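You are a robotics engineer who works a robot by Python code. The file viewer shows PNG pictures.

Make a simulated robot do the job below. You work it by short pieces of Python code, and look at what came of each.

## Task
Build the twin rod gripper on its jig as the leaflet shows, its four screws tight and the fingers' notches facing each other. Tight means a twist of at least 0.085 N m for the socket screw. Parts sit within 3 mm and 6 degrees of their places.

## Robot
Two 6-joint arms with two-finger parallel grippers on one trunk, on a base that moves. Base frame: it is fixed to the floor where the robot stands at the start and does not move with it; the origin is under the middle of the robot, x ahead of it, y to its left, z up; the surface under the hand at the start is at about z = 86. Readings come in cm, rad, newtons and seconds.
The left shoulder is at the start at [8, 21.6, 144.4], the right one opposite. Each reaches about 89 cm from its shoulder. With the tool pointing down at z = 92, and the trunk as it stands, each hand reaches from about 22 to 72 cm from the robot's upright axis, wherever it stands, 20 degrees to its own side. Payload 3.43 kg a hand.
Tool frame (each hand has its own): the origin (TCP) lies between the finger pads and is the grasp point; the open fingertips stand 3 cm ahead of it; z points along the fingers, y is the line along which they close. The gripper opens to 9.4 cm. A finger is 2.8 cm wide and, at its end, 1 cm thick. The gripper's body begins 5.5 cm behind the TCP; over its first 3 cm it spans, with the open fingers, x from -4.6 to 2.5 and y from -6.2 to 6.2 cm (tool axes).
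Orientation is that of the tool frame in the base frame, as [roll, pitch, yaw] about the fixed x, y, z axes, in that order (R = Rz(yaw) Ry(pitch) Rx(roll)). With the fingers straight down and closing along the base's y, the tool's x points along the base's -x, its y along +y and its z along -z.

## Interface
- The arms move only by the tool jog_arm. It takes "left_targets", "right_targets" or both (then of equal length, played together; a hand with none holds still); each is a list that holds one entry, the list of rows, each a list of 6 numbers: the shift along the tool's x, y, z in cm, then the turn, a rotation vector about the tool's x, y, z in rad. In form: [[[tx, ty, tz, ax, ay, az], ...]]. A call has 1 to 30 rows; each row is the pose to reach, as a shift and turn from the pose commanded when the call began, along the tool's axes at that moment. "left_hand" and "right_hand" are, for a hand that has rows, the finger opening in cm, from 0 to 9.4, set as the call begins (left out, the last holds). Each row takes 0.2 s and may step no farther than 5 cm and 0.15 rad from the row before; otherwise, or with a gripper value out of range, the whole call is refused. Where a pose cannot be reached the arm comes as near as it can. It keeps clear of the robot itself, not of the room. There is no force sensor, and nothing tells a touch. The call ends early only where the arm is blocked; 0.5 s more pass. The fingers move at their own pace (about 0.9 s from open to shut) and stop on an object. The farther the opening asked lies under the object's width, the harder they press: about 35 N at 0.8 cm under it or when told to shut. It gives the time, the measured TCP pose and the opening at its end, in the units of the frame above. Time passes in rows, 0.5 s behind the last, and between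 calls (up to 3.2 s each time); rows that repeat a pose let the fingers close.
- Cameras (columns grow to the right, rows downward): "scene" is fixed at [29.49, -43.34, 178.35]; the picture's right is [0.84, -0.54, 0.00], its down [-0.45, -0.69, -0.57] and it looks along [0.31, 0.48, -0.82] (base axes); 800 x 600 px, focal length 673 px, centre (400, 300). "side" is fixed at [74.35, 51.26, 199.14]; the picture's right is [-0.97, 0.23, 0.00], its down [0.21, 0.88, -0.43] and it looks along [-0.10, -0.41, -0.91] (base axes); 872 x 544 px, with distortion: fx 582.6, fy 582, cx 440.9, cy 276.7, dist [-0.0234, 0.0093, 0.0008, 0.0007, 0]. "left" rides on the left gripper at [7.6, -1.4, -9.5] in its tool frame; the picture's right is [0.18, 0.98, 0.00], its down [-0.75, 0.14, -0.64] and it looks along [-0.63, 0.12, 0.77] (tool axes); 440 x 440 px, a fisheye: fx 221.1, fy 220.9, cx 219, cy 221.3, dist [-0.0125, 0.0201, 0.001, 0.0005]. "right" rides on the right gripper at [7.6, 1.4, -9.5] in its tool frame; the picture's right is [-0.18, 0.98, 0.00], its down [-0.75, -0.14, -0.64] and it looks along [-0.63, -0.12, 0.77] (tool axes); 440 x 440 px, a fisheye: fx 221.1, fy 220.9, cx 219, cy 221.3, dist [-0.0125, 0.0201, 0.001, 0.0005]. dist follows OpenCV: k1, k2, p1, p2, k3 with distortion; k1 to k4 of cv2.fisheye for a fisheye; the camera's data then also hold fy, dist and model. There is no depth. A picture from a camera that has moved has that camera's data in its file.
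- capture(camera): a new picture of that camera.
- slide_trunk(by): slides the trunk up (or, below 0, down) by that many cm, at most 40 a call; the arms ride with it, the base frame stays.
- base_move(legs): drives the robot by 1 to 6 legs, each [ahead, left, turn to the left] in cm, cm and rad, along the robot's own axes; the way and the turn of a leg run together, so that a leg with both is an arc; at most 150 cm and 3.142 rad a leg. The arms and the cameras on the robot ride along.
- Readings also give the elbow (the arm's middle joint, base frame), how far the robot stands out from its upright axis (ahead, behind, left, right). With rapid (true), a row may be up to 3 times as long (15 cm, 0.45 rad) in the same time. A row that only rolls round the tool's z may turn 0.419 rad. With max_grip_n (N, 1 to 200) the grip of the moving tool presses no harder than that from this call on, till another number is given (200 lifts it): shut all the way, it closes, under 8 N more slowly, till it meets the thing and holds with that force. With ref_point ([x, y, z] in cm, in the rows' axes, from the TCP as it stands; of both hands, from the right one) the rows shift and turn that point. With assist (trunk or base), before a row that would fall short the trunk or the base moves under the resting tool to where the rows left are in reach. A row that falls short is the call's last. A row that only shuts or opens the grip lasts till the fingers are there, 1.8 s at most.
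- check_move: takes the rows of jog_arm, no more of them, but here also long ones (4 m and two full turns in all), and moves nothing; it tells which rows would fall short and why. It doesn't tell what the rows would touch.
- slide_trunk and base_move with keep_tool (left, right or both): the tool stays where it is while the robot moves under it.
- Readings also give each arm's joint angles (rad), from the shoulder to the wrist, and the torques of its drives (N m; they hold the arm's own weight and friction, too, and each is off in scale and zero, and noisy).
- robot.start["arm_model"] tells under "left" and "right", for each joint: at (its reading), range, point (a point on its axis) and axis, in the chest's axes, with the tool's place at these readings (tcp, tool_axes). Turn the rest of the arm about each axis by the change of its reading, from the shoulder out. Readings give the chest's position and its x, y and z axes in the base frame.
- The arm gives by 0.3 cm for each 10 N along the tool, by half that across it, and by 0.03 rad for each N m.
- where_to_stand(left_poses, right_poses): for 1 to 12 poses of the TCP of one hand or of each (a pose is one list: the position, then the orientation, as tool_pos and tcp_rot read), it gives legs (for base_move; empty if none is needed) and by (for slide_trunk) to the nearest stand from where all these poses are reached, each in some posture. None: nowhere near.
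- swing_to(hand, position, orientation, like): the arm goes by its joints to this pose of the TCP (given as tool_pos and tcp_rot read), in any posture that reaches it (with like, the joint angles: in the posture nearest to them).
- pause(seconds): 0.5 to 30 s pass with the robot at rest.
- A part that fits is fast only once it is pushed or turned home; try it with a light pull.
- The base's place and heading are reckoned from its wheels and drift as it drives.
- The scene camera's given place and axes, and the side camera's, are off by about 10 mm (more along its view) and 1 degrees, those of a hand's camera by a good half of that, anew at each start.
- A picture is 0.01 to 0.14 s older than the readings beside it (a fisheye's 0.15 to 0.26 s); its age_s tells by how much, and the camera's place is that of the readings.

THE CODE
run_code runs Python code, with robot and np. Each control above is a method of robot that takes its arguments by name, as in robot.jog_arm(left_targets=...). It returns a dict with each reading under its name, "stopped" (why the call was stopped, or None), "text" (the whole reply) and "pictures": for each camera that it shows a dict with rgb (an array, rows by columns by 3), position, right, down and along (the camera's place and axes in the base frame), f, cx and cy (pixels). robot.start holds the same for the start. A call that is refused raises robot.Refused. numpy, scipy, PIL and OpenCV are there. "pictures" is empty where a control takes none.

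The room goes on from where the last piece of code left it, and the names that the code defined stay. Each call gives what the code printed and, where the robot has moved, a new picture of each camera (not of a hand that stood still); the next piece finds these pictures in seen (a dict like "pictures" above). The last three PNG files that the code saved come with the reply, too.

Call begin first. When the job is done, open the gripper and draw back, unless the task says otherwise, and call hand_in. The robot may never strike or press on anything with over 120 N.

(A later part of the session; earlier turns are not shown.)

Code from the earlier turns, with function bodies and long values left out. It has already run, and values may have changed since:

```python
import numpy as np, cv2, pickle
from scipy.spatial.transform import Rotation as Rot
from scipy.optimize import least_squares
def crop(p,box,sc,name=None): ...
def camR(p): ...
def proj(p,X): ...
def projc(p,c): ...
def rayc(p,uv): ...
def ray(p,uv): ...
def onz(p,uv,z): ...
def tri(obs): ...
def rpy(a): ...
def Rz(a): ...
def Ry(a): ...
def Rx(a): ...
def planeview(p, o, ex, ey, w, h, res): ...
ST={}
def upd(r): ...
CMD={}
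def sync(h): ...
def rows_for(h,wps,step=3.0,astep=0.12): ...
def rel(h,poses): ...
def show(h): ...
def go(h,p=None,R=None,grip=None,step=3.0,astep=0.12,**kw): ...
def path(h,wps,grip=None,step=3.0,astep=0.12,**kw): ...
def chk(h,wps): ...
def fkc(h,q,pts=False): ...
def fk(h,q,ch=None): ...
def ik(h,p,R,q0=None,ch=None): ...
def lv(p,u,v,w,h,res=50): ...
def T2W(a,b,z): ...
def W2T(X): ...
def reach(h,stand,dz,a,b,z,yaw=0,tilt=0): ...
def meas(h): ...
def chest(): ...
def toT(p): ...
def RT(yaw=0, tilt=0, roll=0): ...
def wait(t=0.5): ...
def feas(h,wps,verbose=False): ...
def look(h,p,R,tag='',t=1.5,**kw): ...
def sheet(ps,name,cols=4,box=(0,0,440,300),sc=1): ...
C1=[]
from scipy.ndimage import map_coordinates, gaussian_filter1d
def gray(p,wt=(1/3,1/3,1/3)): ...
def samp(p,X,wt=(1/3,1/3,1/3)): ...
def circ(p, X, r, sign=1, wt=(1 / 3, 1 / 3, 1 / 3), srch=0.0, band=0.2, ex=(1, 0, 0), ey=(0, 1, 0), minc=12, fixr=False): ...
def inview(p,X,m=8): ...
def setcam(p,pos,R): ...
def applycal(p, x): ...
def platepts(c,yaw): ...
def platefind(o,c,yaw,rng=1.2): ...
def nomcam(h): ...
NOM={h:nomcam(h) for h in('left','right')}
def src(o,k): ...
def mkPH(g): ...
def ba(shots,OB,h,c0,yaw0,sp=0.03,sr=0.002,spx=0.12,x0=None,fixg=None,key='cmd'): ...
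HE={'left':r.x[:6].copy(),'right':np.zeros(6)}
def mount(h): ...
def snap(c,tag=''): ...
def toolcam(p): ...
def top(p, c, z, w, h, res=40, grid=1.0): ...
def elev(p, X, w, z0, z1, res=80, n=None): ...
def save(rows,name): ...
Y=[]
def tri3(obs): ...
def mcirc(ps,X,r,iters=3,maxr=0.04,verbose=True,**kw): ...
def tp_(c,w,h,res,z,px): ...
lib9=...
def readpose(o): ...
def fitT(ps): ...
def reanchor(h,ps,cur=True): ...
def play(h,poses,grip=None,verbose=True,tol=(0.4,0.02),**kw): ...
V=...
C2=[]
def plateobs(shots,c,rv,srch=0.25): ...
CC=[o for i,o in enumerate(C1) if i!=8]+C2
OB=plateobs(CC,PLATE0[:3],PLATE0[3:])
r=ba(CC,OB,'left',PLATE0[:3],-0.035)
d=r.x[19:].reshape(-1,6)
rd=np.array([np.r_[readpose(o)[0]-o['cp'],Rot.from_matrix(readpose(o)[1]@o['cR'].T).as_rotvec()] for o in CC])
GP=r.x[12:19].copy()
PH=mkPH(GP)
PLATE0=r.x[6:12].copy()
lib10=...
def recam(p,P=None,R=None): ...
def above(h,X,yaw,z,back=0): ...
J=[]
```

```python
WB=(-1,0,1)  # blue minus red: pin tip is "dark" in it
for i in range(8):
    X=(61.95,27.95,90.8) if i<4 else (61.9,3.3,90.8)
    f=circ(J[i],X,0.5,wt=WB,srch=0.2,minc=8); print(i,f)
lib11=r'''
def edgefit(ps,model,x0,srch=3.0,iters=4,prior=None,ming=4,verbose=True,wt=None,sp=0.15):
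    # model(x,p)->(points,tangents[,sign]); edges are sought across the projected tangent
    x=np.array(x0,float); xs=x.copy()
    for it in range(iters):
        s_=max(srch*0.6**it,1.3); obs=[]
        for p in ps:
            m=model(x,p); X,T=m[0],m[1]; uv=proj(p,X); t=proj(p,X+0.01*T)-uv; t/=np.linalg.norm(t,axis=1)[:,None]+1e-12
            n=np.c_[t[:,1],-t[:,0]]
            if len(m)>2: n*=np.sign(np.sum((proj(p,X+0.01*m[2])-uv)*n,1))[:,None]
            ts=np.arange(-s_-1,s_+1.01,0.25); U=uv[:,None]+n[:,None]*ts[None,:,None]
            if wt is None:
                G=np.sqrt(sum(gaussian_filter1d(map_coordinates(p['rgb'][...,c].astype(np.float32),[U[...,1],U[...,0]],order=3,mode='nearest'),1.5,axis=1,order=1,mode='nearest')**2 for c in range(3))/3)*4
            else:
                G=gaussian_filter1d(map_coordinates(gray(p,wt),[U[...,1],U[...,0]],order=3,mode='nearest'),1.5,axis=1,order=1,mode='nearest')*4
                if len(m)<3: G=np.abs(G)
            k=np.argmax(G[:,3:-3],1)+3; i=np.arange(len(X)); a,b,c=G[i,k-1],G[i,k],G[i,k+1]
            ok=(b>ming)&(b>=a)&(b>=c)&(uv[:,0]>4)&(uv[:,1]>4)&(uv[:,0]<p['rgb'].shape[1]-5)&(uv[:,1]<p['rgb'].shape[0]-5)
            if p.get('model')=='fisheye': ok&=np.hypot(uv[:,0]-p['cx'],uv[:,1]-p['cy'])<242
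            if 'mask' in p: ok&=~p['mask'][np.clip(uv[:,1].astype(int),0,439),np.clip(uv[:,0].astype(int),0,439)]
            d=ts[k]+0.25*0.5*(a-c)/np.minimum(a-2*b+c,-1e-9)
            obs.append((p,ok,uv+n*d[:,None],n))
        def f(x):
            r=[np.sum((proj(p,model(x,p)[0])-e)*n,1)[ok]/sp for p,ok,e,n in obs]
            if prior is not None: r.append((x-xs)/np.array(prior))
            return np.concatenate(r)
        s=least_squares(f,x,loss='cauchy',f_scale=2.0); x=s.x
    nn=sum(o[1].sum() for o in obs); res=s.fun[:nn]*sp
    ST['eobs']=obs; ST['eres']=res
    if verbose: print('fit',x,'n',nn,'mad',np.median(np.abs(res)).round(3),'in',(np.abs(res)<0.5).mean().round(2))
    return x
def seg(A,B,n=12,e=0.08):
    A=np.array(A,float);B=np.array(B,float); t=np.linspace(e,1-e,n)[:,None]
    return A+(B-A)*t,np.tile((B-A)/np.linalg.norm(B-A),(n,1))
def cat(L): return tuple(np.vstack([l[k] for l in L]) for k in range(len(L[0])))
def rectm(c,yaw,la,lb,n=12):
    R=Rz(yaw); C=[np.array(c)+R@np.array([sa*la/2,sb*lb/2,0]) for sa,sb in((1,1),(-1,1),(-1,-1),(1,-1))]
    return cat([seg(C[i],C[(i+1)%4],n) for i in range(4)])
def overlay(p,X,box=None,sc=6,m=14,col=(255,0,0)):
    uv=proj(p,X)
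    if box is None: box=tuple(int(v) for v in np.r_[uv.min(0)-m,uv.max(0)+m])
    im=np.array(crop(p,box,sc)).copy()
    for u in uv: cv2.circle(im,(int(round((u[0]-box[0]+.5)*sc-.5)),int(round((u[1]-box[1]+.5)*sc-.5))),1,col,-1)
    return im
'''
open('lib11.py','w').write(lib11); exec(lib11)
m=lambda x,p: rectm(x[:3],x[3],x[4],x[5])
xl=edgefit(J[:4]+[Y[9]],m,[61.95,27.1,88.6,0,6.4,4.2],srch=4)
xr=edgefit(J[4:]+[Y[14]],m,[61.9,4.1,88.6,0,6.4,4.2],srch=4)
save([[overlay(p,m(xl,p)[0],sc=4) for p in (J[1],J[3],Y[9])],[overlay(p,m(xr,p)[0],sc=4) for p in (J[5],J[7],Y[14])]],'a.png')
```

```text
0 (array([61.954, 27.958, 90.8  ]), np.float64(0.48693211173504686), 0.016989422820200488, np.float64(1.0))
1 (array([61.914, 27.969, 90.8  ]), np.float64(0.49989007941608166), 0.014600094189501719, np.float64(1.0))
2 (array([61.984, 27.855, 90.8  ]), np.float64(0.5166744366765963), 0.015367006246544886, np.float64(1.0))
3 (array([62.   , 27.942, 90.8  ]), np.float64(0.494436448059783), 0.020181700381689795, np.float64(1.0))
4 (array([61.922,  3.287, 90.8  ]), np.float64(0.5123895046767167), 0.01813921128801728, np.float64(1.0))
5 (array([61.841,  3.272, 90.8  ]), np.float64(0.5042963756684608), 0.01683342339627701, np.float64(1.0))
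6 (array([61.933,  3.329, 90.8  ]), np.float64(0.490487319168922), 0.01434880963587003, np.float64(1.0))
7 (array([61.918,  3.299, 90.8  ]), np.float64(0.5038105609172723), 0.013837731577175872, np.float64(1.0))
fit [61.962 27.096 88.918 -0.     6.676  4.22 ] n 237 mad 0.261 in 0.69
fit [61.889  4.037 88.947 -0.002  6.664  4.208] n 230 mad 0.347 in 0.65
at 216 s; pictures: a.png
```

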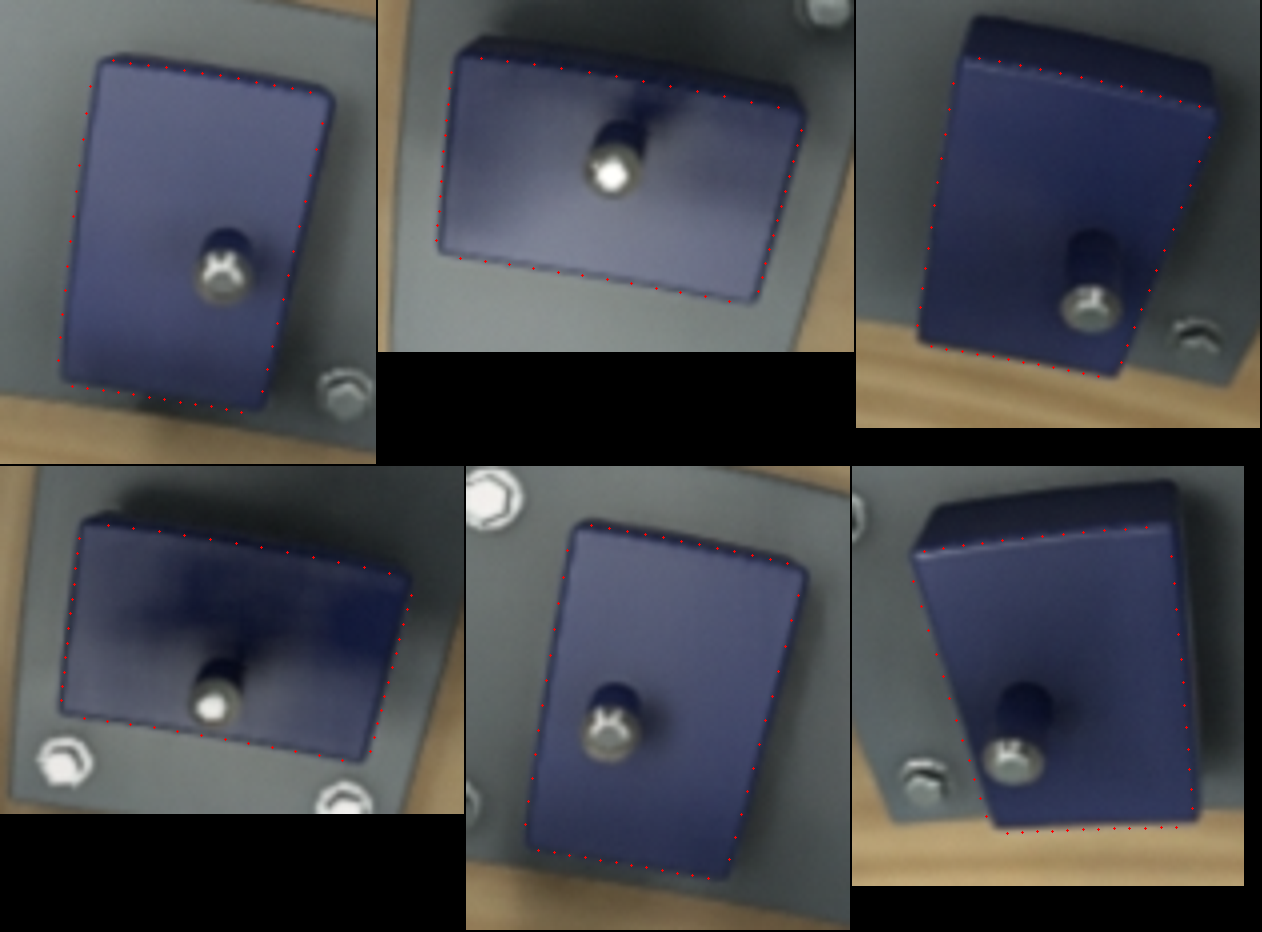

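```python
GP=np.array([12.3,9.9,5.7,1.8,7.8,1.6,1.9]); PH=mkPH(GP)
r=ba(CC,OB,'left',PLATE0[:3],-0.035,fixg=GP,sp=0.025)
HE['left']=r.x[:6].copy(); PLATE0=r.x[6:12].copy()
for o in C1+C2+Y+J: recam(o)
pl=np.mean([circ(J[i],(61.95,27.95,90.7),0.5,wt=WB,srch=0.2,minc=8)[0] for i in range(4)],0)
pr=np.mean([circ(J[i],(61.9,3.3,90.7),0.5,wt=WB,srch=0.2,minc=8)[0] for i in range(4,8)],0)
print(pl,pr,np.linalg.norm(pl-pr))
xl=edgefit(J[:4]+[Y[9]],m,xl); xr=edgefit(J[4:]+[Y[14]],m,xr)
mp=lambda x,p: rectm(x[:3],x[3],x[4],x[5],20)
xp=edgefit([C2[i] for i in (0,2,4,6,10,11)],mp,[*PLATE0[:3],PLATE0[5],6.0,28])
# side of the plate
o=C2[6]; print(o['position'])
save([[elev(o,PLATE0[:3]+[-xp[4]/2,0,0],8,85,89,120,n=Rz(PLATE0[5])[:,0]),elev(C1[7],PLATE0[:3]+[-xp[4]/2,0,0],4,85,89,120,n=Rz(PLATE0[5])[:,0])]],'a.png')
go('left',(70,35,100),RT(0),grip=0,verbose=False); wait(1); f0=snap('left'); print(f0['w'])
q=toolcam(f0)
pts=np.array([(x,y,z) for x in(-1.4,0,1.4) for y in (-1,0,1) for z in (3,)]+[(1.4,0,z) for z in np.arange(-3,3,.5)])
save([[overlay(q,pts,box=(150,130,290,310),sc=6)]],'b.png')
```

```text
px rms 0.06715250829417264
mount [0.427 0.463 0.547] [ 0.116  0.951 -0.595] +- [0.014 0.019 0.038] [0.074 0.152 0.163]
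plate [76.601 38.318 87.521] [ 0.001  0.    -0.036] g [12.3    9.9    5.7    1.8    7.799  1.6    1.901]
[61.953 27.935 90.7  ] [61.894  3.299 90.7  ] 24.635636384144583
fit [61.941 27.093 88.892 -0.001  6.68   4.238] n 238 mad 0.266 in 0.7
fit [61.878  4.041 88.924 -0.001  6.7    4.235] n 229 mad 0.254 in 0.7
fit [76.595 38.312 87.516 -0.036  5.829 27.449] n 432 mad 0.195 in 0.87
[ 67.872  37.1   102.558]
0.0
at 220 s; pictures: scene, left, side, a.png, b.png
```

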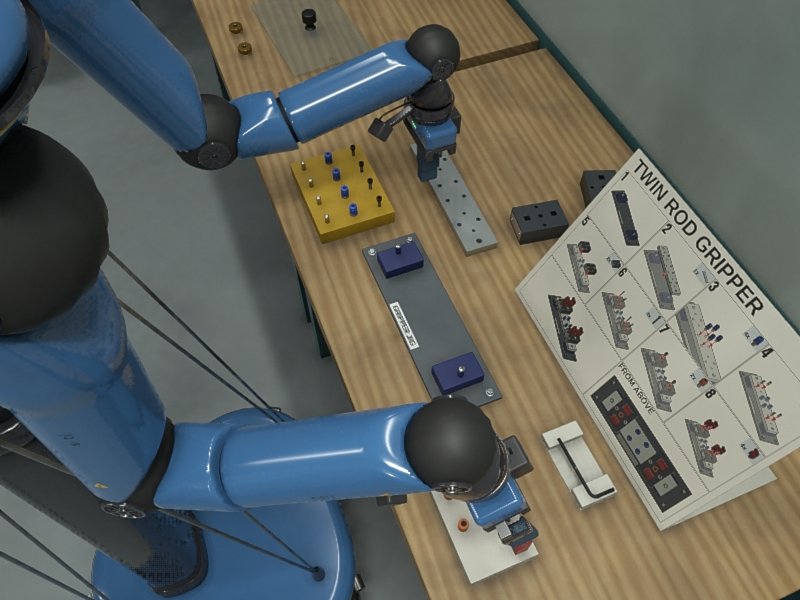

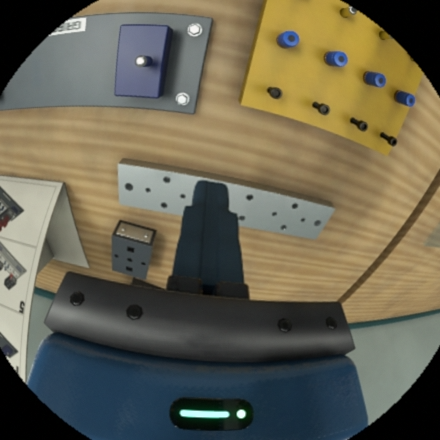

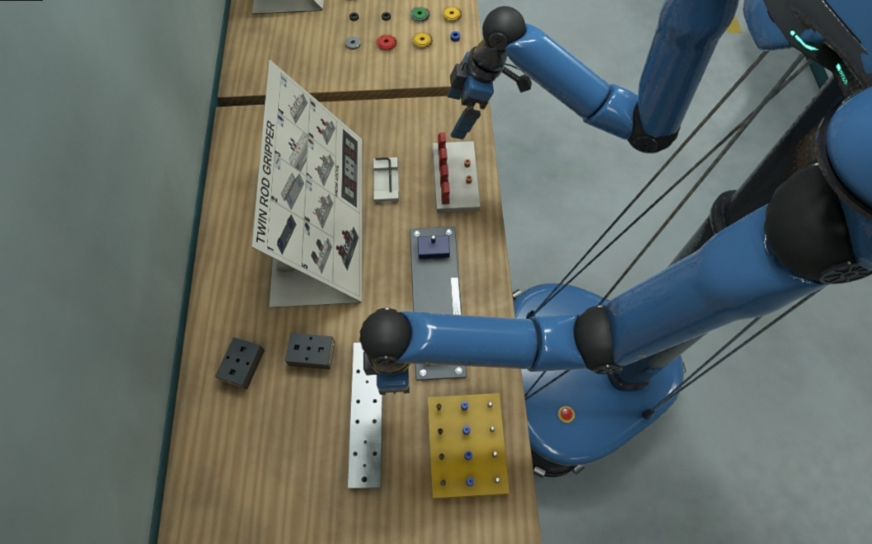

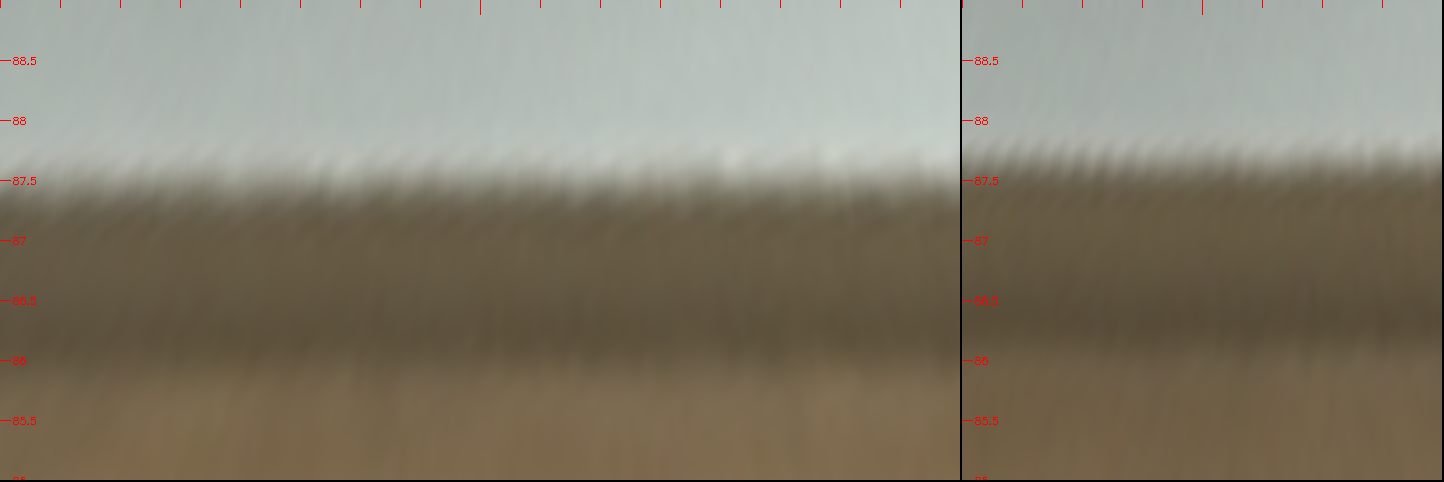

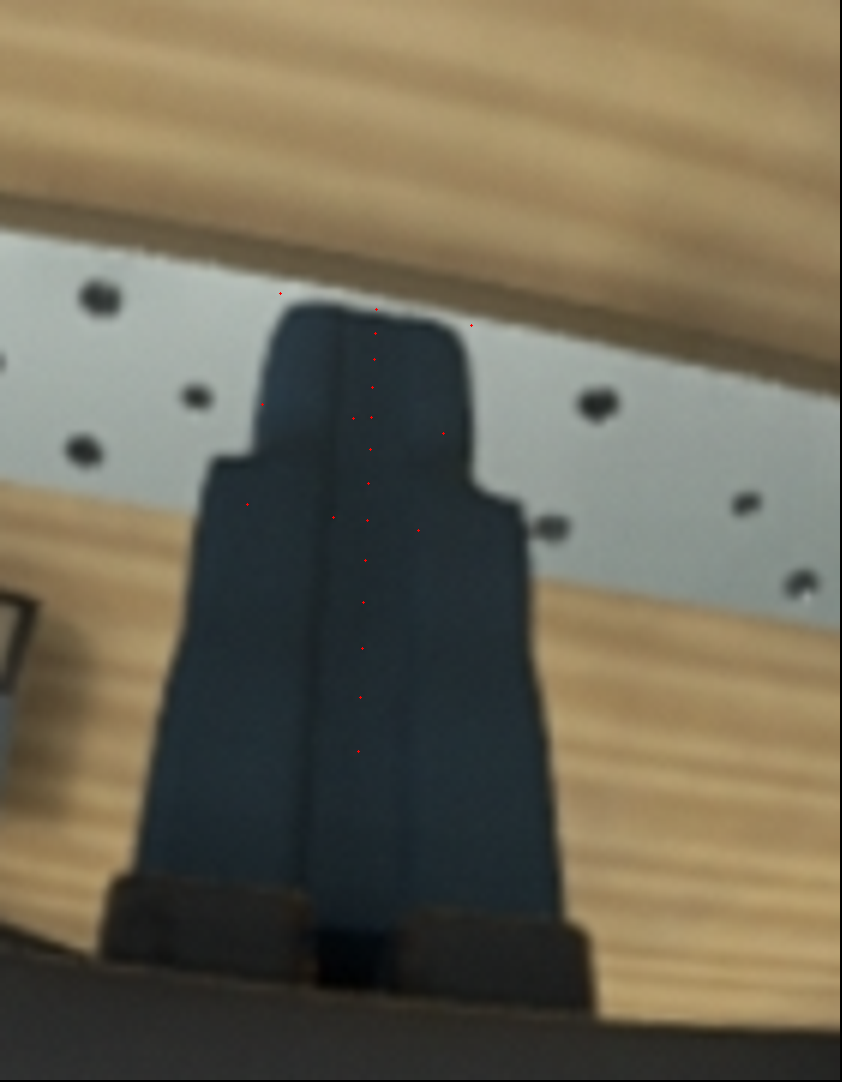

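```python
JIG=np.array([61.925,15.617,89.0]); JYAW=float(np.arctan2(-(pl[0]-pr[0]),pl[1]-pr[1])); print(JYAW)
py=np.degrees(PLATE0[5]); Rg=RT(-90+py); c=PLATE0[:3].copy()
go('left',(c[0],c[1],96),Rg,grip=7.6)
go('left',(c[0],c[1],91.5),step=2)
go('left',(c[0],c[1],89.4),step=1)
wait(1); o=snap('left')
save([[overlay(o,mp([*PLATE0[:3],PLATE0[5],5.8,27.4],o)[0],box=(60,0,380,330),sc=3)]],'a.png')
```

```text
-0.002429982019859609
left t=223 pos [76.606 38.413 96.05 ] err [0.006 0.095 0.05 ] rerr [ 0.     0.001 -0.006] w 7.57
left t=224 pos [76.617 38.293 91.51 ] err [ 0.016 -0.025  0.01 ] rerr [ 0.     0.001 -0.003] w 7.57
left t=225 pos [76.629 38.224 89.55 ] err [ 0.028 -0.094  0.15 ] rerr [-0.    -0.001 -0.003] w 7.57
at 226 s; pictures: scene, left, side, a.png
```

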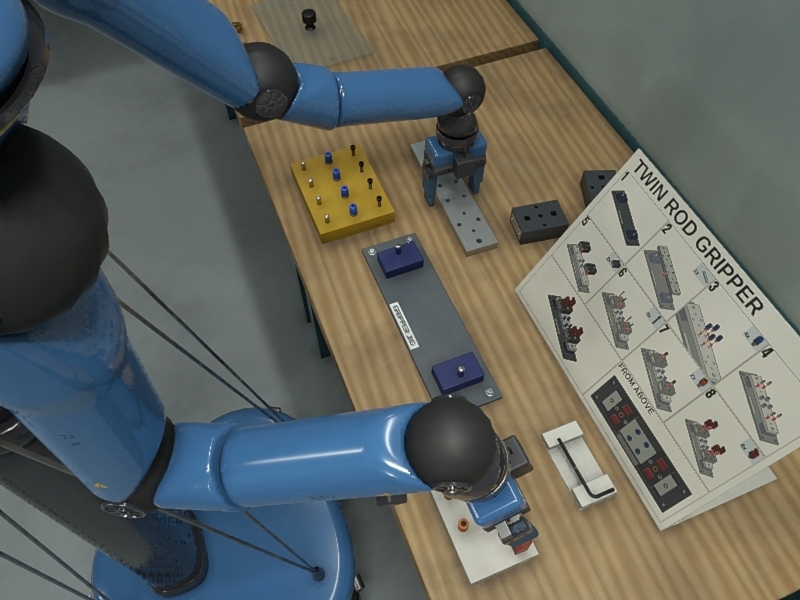

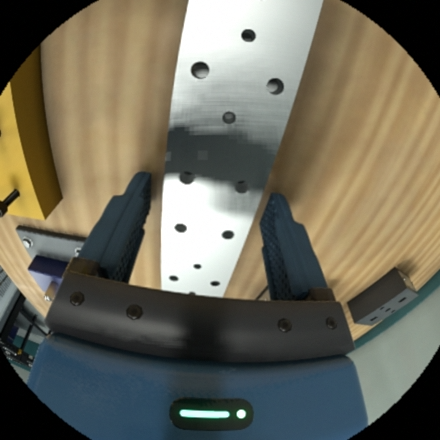

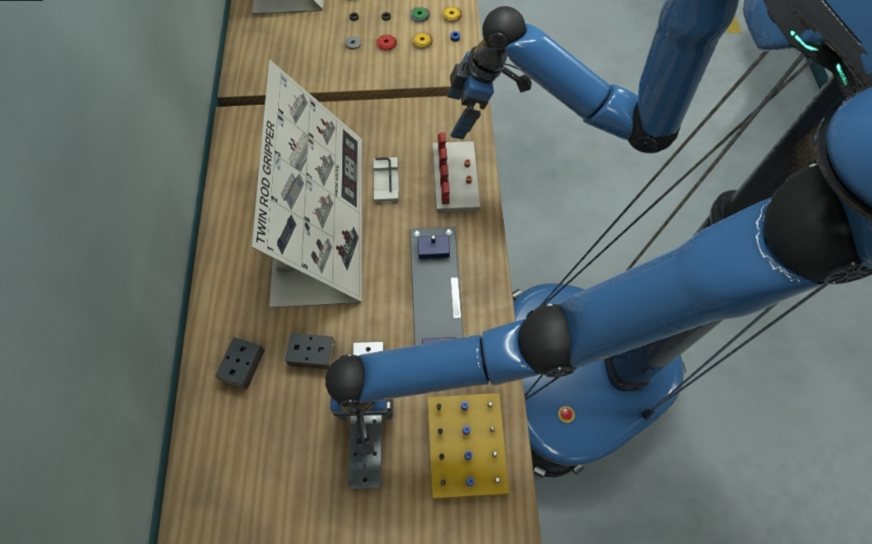

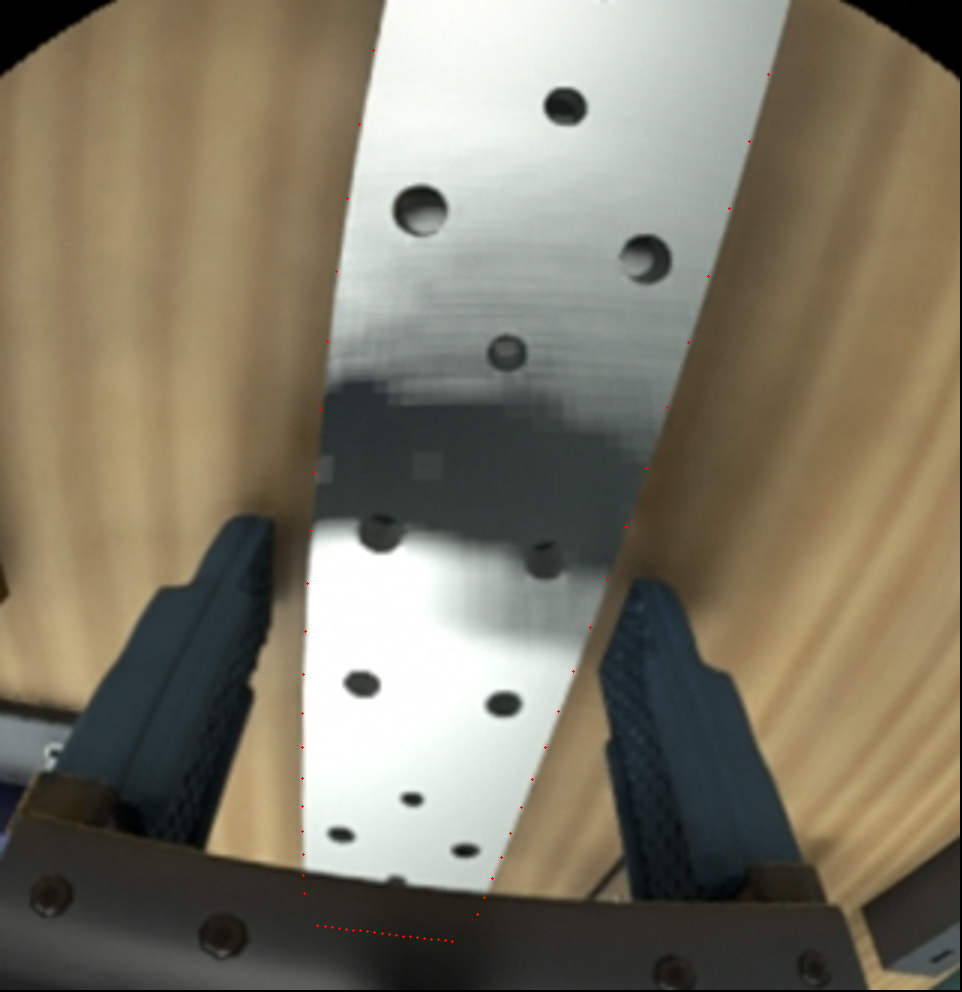

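```python
lib12=r'''
def grip(h,w,n=2,**kw):
    r=play(h,[CMD[h]]*1,grip=w,verbose=False,**kw); r=wait(0.5); print(h,'grip',w,'->',r[h+'_grip_width']); return r[h+'_grip_width']
def pnp(o,model,c,R,rad,srch=0.25,prior=(0.3,0.02),skip=(),verbose=True,iters=2,tolr=0.05,**kw):
    # pose of a body with round holes (model: Nx3 in the body), from one picture
    c=np.array(c,float); c0=c.copy(); R0=R.copy()
    for it in range(iters):
        X=c+model@R.T; ob=[]
        for j in range(len(X)):
            if j in skip or not inview(o,X[j]): continue
            f=circ(o,X[j],rad[j],srch=srch if it==0 else 0,ex=R[:,0],ey=R[:,1],**kw)
            if f and f[2]<0.025 and f[3]>0.85 and abs(f[1]-rad[j])<tolr: ob.append((j,proj(o,f[0])[0]))
        if len(ob)<1: print('pnp: nothing'); return None
        Jx=[a[0] for a in ob]; U=np.array([a[1] for a in ob])
        def fun(x):
            return np.r_[(proj(o,c0+x[:3]+model[Jx]@(Rot.from_rotvec(x[3:]).as_matrix()@R0).T)-U).ravel()/0.1,x[:3]/prior[0],x[3:]/prior[1]]
        s=least_squares(fun,np.zeros(6),loss='soft_l1',f_scale=2); c=c0+s.x[:3]; R=Rot.from_rotvec(s.x[3:]).as_matrix()@R0
    if verbose: print('pnp',Jx,'px',(0.1*np.sqrt(np.mean(s.fun[:-6]**2))).round(3),'c',c,'turn',s.x[3:])
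    return c,R
def inhand(o,c,R): return o['R'].T@(c-o['P']), o['R'].T@R
def handfor(ih,c,R): Rt=R@ih[1].T; return np.array(c,float)-Rt@ih[0], Rt
'''
open('lib12.py','w').write(lib12); exec(lib12)
PM=np.c_[PH[:,:2],np.zeros(14)]
grip('left',0)
o=snap('left'); a=pnp(o,PM,PLATE0[:3],Rz(PLATE0[5]),PH[:,2]); IH=inhand(o,*a); print(IH[0])
go('left',CMD['left'][0]+[0,0,1.5],step=0.5); go('left',CMD['left'][0]+[0,0,7],step=1.5); wait(1.5)
o=snap('left'); a=pnp(o,PM,o['P']+o['R']@IH[0],o['R']@IH[1],PH[:,2]); IH=inhand(o,*a); print(IH[0],Rot.from_matrix(a[1]).as_rotvec(),readpose(o)[0]-o['cp'])
```

```text
left grip 0 -> 5.77
pnp [2, 3, 4, 7, 8, 9, 12, 13] px 0.083 c [76.602 38.357 87.54 ] turn [-0.     0.002 -0.001]
[0.041 0.001 1.869]
left t=229 pos [76.571 38.265 90.99 ] err [-0.029 -0.054  0.09 ] rerr [ 0.     0.001 -0.003] w 5.77
left t=231 pos [76.704 38.379 97.88 ] err [ 0.103  0.061 -0.02 ] rerr [ 0.     0.001 -0.003] w 5.77
pnp [2, 3, 4, 7, 8, 9, 10, 11, 12, 13] px 0.097 c [76.633 38.368 96.034] turn [-0.001 -0.002 -0.   ]
[ 0.042 -0.001  1.875] [ 0.     0.001 -0.037] [0.106 0.024 0.03 ]
at 232 s; pictures: scene, left, side
```

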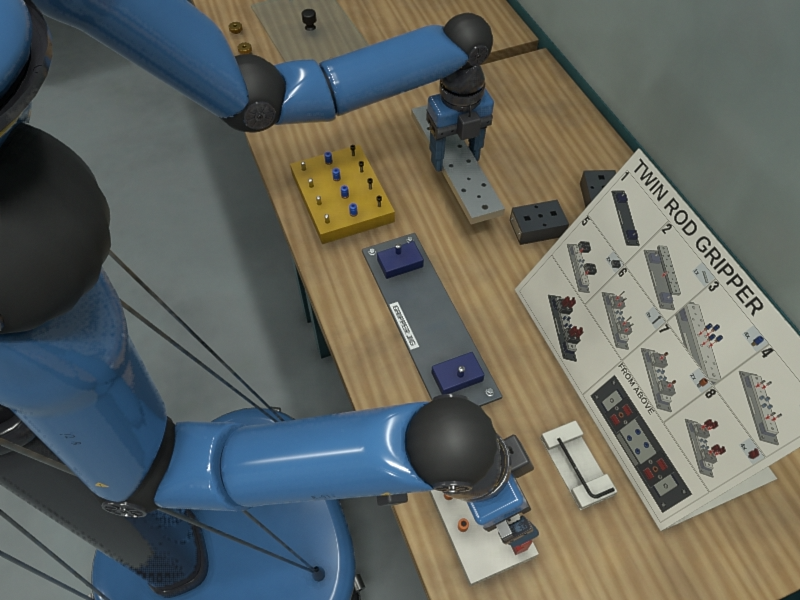

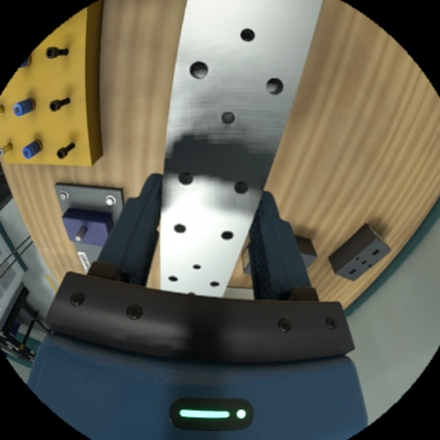

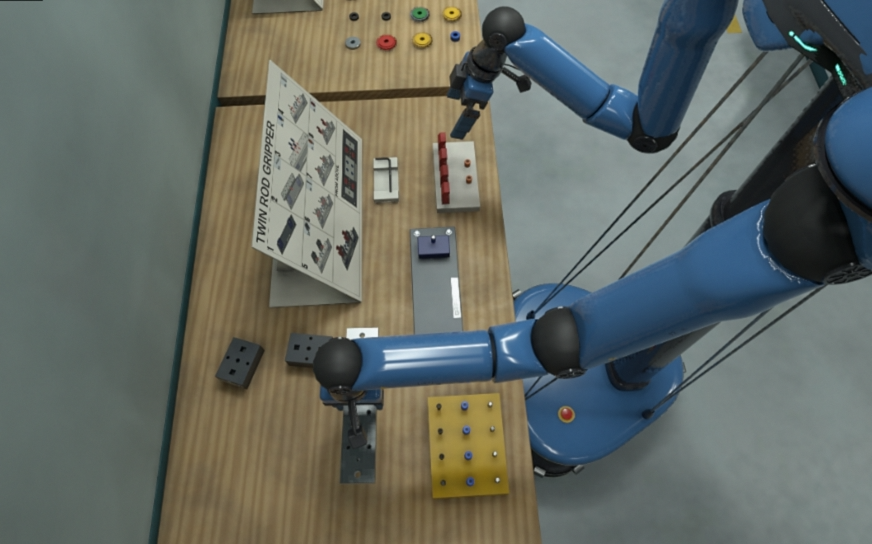

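```python
P,R=handfor(IH,(JIG[0],JIG[1],96),Rz(JYAW)); print(P,feas('left',[(P,R)],True))
go('left',P,R,step=2)
P,R=handfor(IH,(JIG[0],JIG[1],93.1),Rz(JYAW)); go('left',P,R,step=1); wait(1.5)
o=snap('left'); a=pnp(o,PM,o['P']+o['R']@IH[0],o['R']@IH[1],PH[:,2]); print(Rot.from_matrix(a[1]).as_rotvec(),readpose(o)[0]-o['cp'])
sd=snap('side'); sc=snap('scene')
save([[crop(sd,(390,210,490,400),5),crop(sc,(350,210,520,420),5)]],'a.png')
```

```text
feas 0.0 [-0.521  0.197  0.     1.581 -0.001 -1.777 -1.056]
[61.924 15.575 97.875] True
left t=235 pos [61.901 15.3   97.89 ] err [-0.023 -0.275  0.015] rerr [ 0.004  0.004 -0.005] w 5.77
left t=236 pos [62.056 15.459 94.92 ] err [ 0.132 -0.116 -0.055] rerr [ 0.004  0.003 -0.004] w 5.77
pnp [2, 4, 7, 8, 9, 10, 12, 13] px 0.074 c [61.931 15.608 93.09 ] turn [-0.001  0.001  0.   ]
[ 0.001  0.002 -0.005] [ 0.028 -0.041 -0.016]
at 238 s; pictures: scene, left, side, a.png
```

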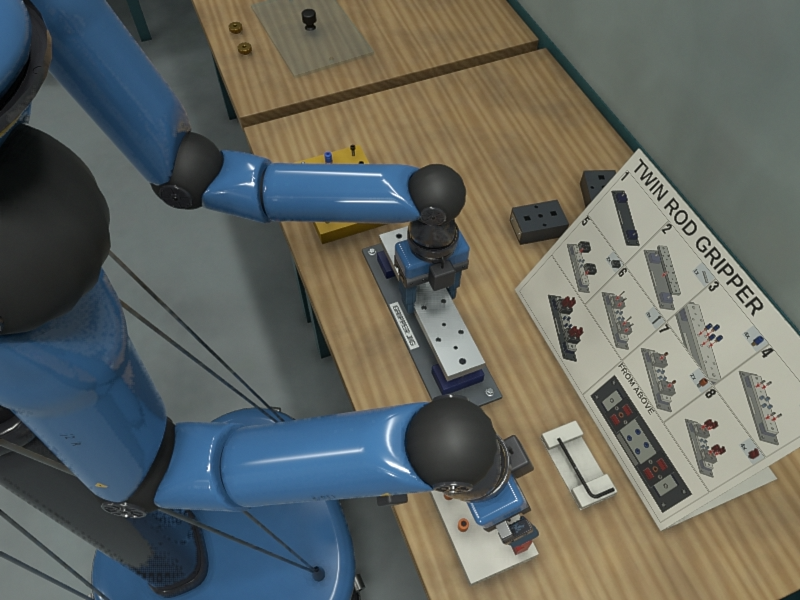

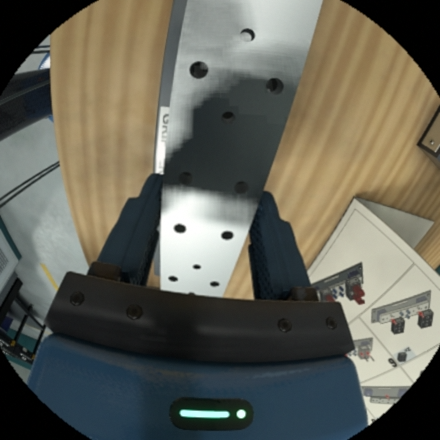

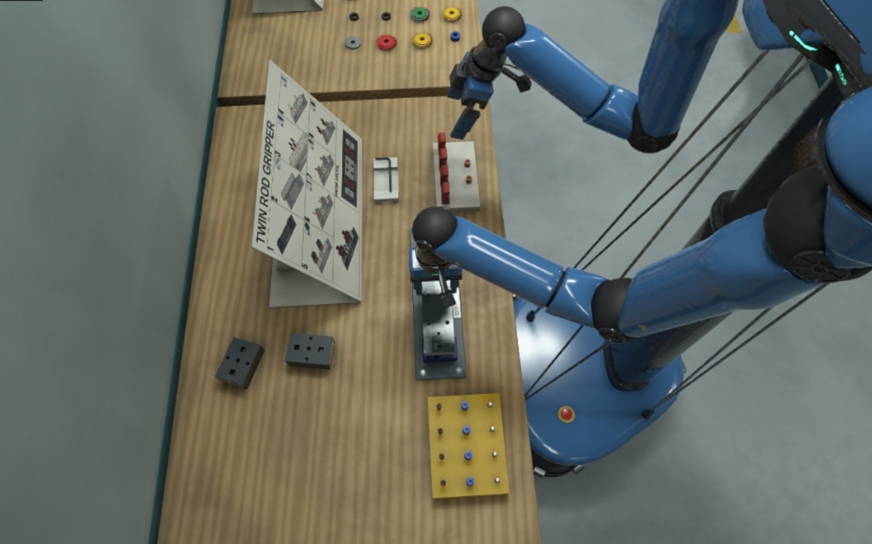

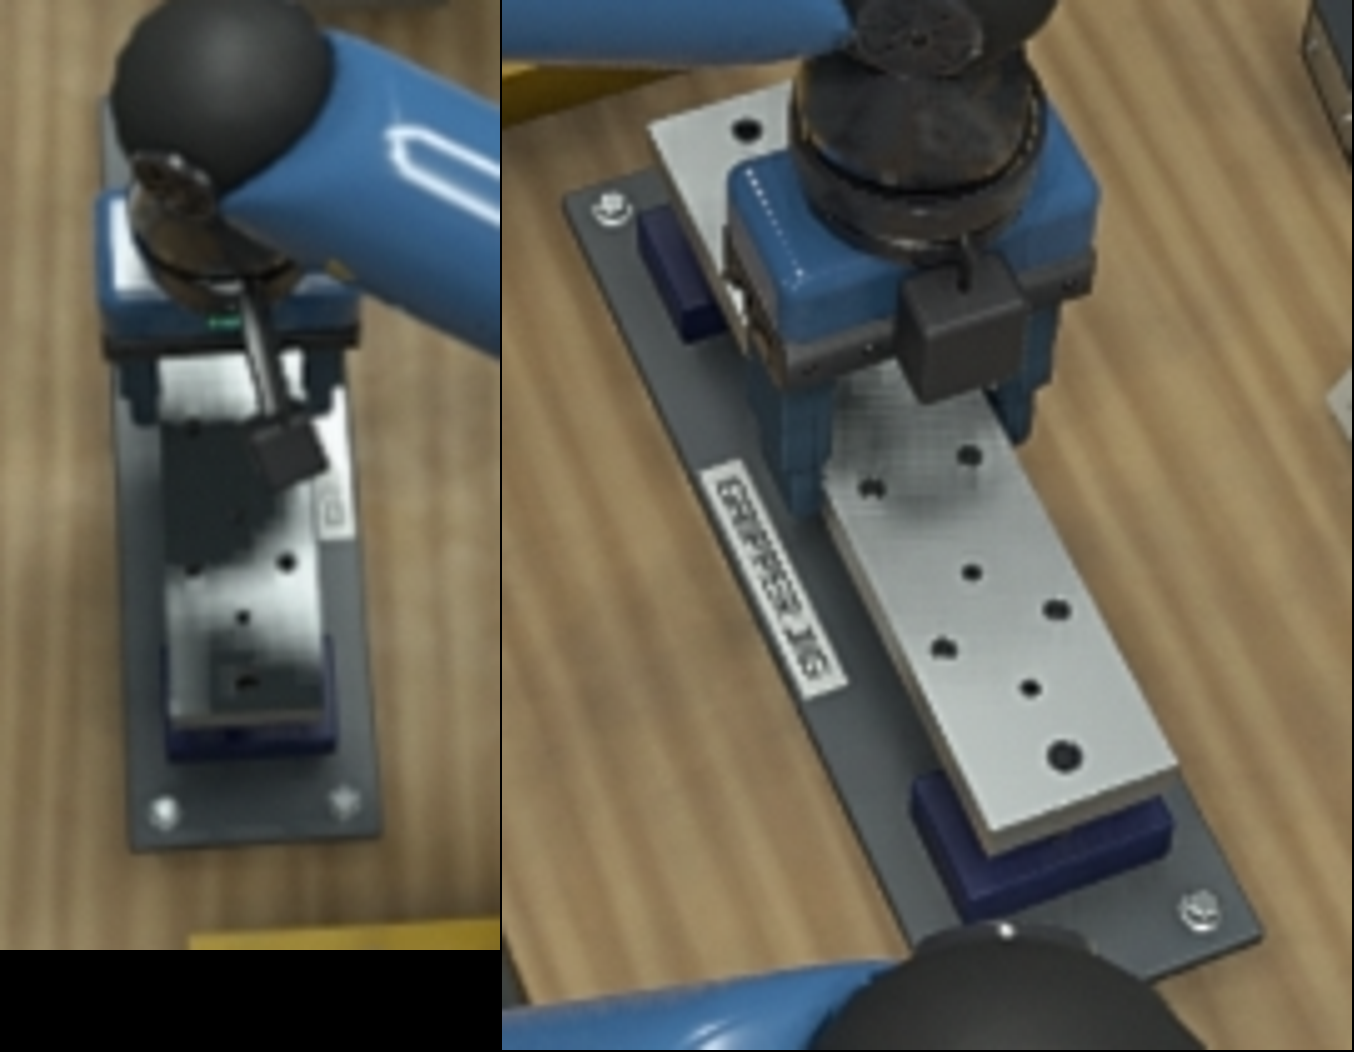

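```python
lib13=r'''
def dev(h):
    p=toT(robot.capture(camera=h)['pictures'][h]); t,Rm=NOM[h]; R=camR(p)@Rm.T; a=p['position']-R@t; b,Rb=meas(h)
    return (a+b)/2-CMD[h][0], Rot.from_matrix([R@CMD[h][1].T,Rb@CMD[h][1].T]).mean().as_rotvec()
def descend(h,z,step=0.3,lim=0.25,t=0.0,quiet=False):
    while CMD[h][0][2]>z+1e-6:
        p=CMD[h][0].copy(); p[2]=max(z,p[2]-step)
        play(h,[((p+CMD[h][0])/2,CMD[h][1]),(p,CMD[h][1])],verbose=False,tol=(1.5,0.08))
        if t: wait(t)
        d,dr=dev(h)
        if not quiet: print('z %.2f'%p[2],d,dr*100,np.array(ST['r'][h+'_joint torques'])[[1,3,5]])
        if d[2]>lim or ST['stop']: print('held up at',round(p[2]+d[2],2)); return False
    return True
'''
open('lib13.py','w').write(lib13); exec(lib13)
P,R=handfor(IH,(JIG[0],JIG[1],90.5),Rz(JYAW+0.002)); go('left',CMD['left'][0],R,verbose=False)
print(P); descend('left',P[2]-0.25,0.3,0.22)
```

```text
[61.924 15.575 92.375]
z 94.67 [ 0.077 -0.027 -0.03 ] [0.4   0.296 0.185] [21.57 12.23  0.05]
z 94.37 [ 0.086  0.037 -0.042] [0.368 0.261 0.155] [21.47 12.38  0.16]
z 94.07 [-0.061  0.032 -0.028] [0.307 0.294 0.059] [19.5  11.98 -0.03]
z 93.77 [ 0.001 -0.015  0.023] [0.299 0.272 0.074] [21.45 12.29  0.18]
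z 93.47 [ 0.071 -0.067  0.022] [0.316 0.358 0.074] [21.6  12.52  0.14]
z 93.17 [-0.023 -0.005  0.06 ] [0.337 0.242 0.139] [20.67 11.73  0.1 ]
z 92.87 [ 0.018 -0.067 -0.042] [0.298 0.288 0.013] [21.47 12.83  0.14]
z 92.57 [-0.009  0.     0.053] [ 0.356  0.332 -0.066] [21.18 12.57  0.12]
z 92.27 [ 0.097 -0.028  0.03 ] [0.003 0.193 0.   ] [19.84 12.   -0.06]
z 92.12 [ 0.1   -0.028  0.18 ] [-0.003  0.198 -0.014] [17.07 10.05  0.39]
at 246 s; pictures: scene, left, side
```

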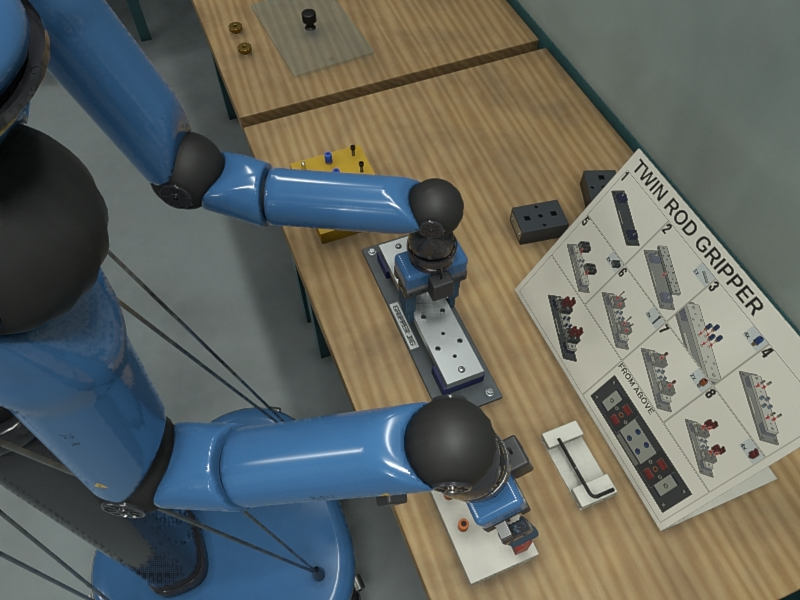

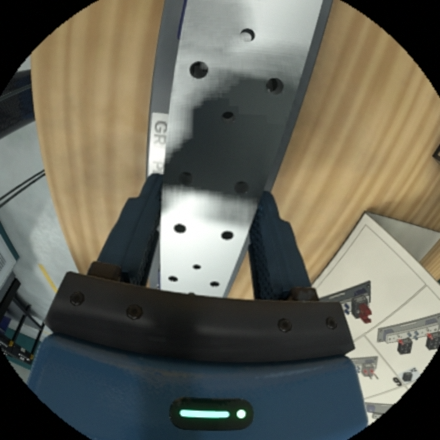

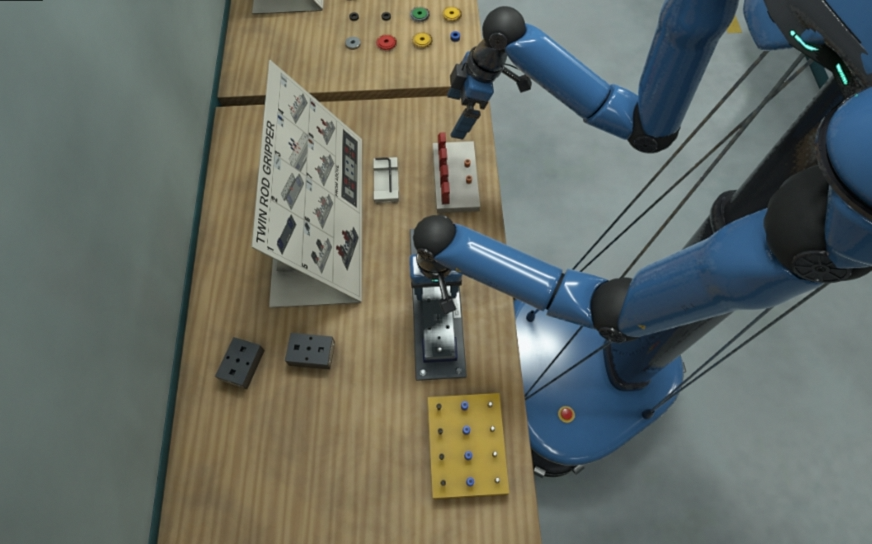

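```python
descend('left',91.8,0.16,0.7)
go('left',(61.924,15.575,92.28),verbose=False); grip('left',7.6)
go('left',(61.924,15.575,98),step=1.5)
K=[]
for p,R in [((62,15.6,97),RT(-90)),((63,15.6,96),RT(0)),((64,23,96),RT(0)),((64,8,96),RT(0)),((62,20,97),RT(-45))]:
    o=look('left',np.array(p,float),R,'plate',grip=9.4 if not K else None); K.append(o); pnp(o,PM,(JIG[0],JIG[1],90.47),Rz(JYAW),PH[:,2],skip=(0,1))
sheet(K,'a.png',3)
```

```text
z 91.96 [ 0.098 -0.03   0.346] [-0.005  0.15  -0.031] [14.56  7.61 -0.14]
z 91.80 [ 0.108 -0.035  0.504] [ 0.013  0.219 -0.032] [12.4   6.33  0.  ]
z 91.80 [ 0.101 -0.034  0.501] [-0.011  0.181 -0.031] [12.69  6.17 -0.22]
left grip 7.6 -> 7.57
left t=250 pos [61.824 15.51  97.99 ] err [-0.1   -0.065 -0.01 ] rerr [ 0.     0.003 -0.001] w 7.57
pnp [3, 4, 7, 8, 9, 10, 11, 12, 13] px 0.061 c [61.939 15.622 90.494] turn [-0.     0.002  0.002]
pnp [2, 3, 4, 5, 7, 8, 9, 10, 11, 12, 13] px 0.082 c [61.888 15.6   90.507] turn [ 0.001 -0.001  0.002]
pnp [2, 3, 4, 5, 6, 7, 8, 9, 10, 11, 12, 13] px 0.044 c [61.906 15.641 90.48 ] turn [ 0.002 -0.005  0.002]
pnp [2, 3, 4, 5, 6, 7, 9, 10, 11, 12, 13] px 0.085 c [61.916 15.605 90.581] turn [-0.    -0.     0.002]
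pnp [2, 3, 6, 7, 10, 11, 12] px 0.037 c [61.884 15.6   90.64 ] turn [-0.001 -0.002  0.   ]
at 267 s; pictures: scene, left, side, a.png
```

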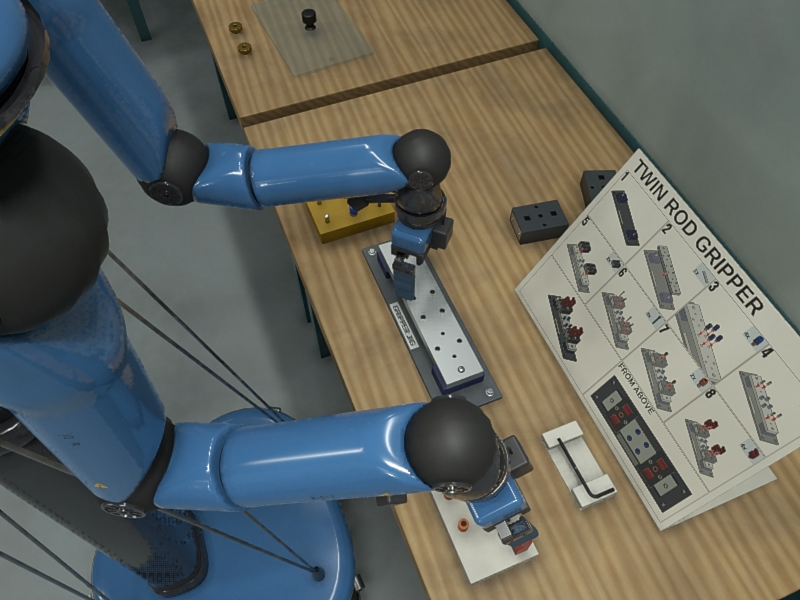

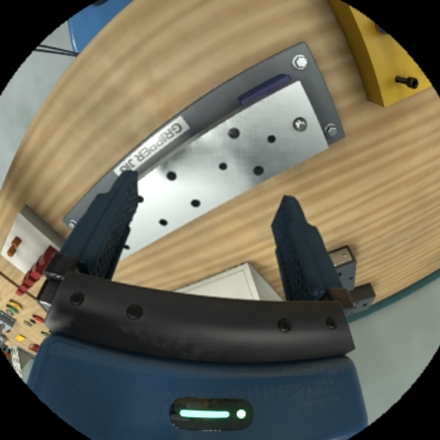

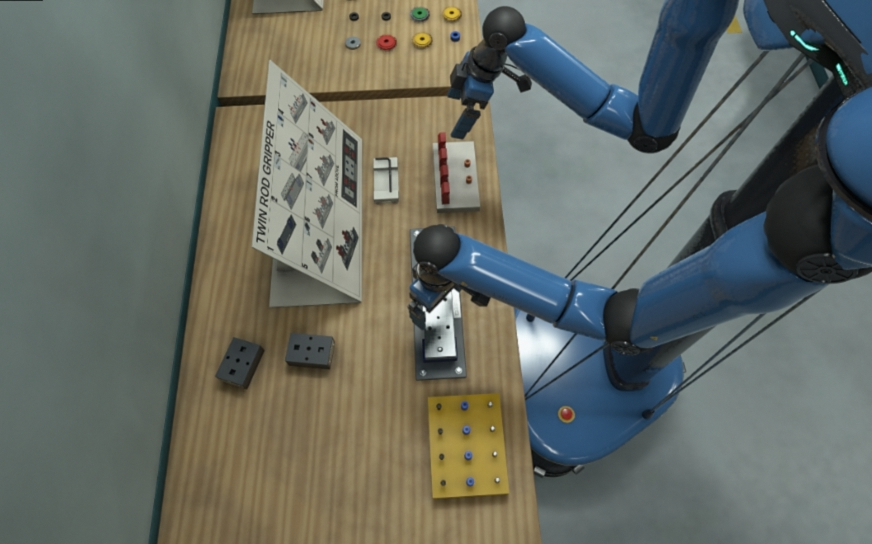

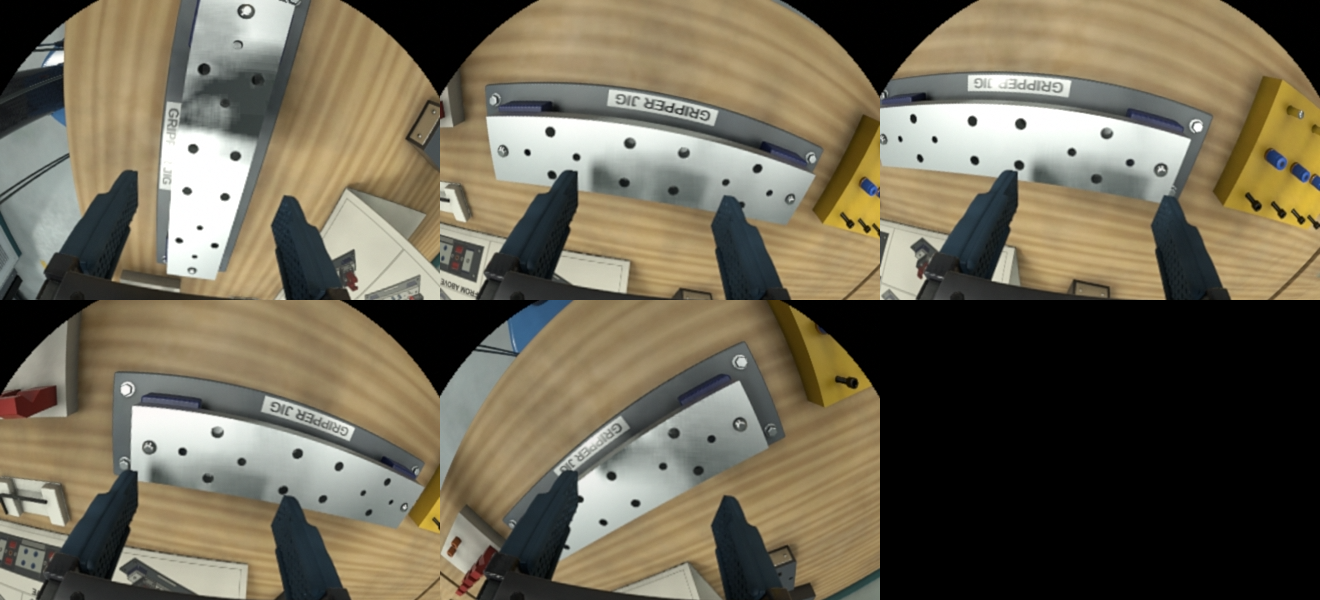

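```python
PC=np.array([61.91,15.612,90.5]); PYAW=-0.001
go('left',(62,48,100),RT(0))
print(CMD['right'])
go('right',(60,0,102),RT(20,5))
V=[((62,15.6,98),RT(0)),((64,10,96),RT(0)),((64,21,96),RT(0)),((62,15.6,97),RT(45)),((62,15.6,97),RT(90)),((61,15,97),RT(130)),((60,15,97),RT(175)),((62,15.6,100),RT(90,15)),((65,15.6,97),RT(20,20)),((62,16,97),RT(-45)),((62,15,97),RT(-90)),((61,15,97),RT(-125)),((62,15,99),RT(-60,15)),((63,15,98),RT(0,5,15)),((63,15,98),RT(0,5,-15)),((62,15,96),RT(10,-8)),((62,15,102),RT(0,0)),((63,15,95),RT(0,0))]
C3=[]
for p,R in V:
    o=look('right',np.array(p,float),R,'cal')
    if o: C3.append(o)
reanchor('right',C3)
sheet(C3,'a.png')
```

```text
left t=270 pos [62.146 48.04  99.99 ] err [ 0.146  0.04  -0.01 ] rerr [-0.003  0.002  0.003] w 9.34
(array([ 55., -18., 106.]), array([[-0.94 , -0.   ,  0.342],
       [ 0.   ,  1.   , -0.   ],
       [-0.342, -0.   , -0.94 ]]))
right t=272 pos [ 60.048  -0.138 101.94 ] err [ 0.048 -0.138 -0.06 ] rerr [ 0.    -0.005  0.004] w 9.42
anchor: turn [ 0.05  -0.018  0.006] shift [ 0.048 -0.072 -0.11 ] scatter [0.055 0.051 0.056 0.14  0.284 0.182]
at 331 s; pictures: scene, right, left, side, a.png
```

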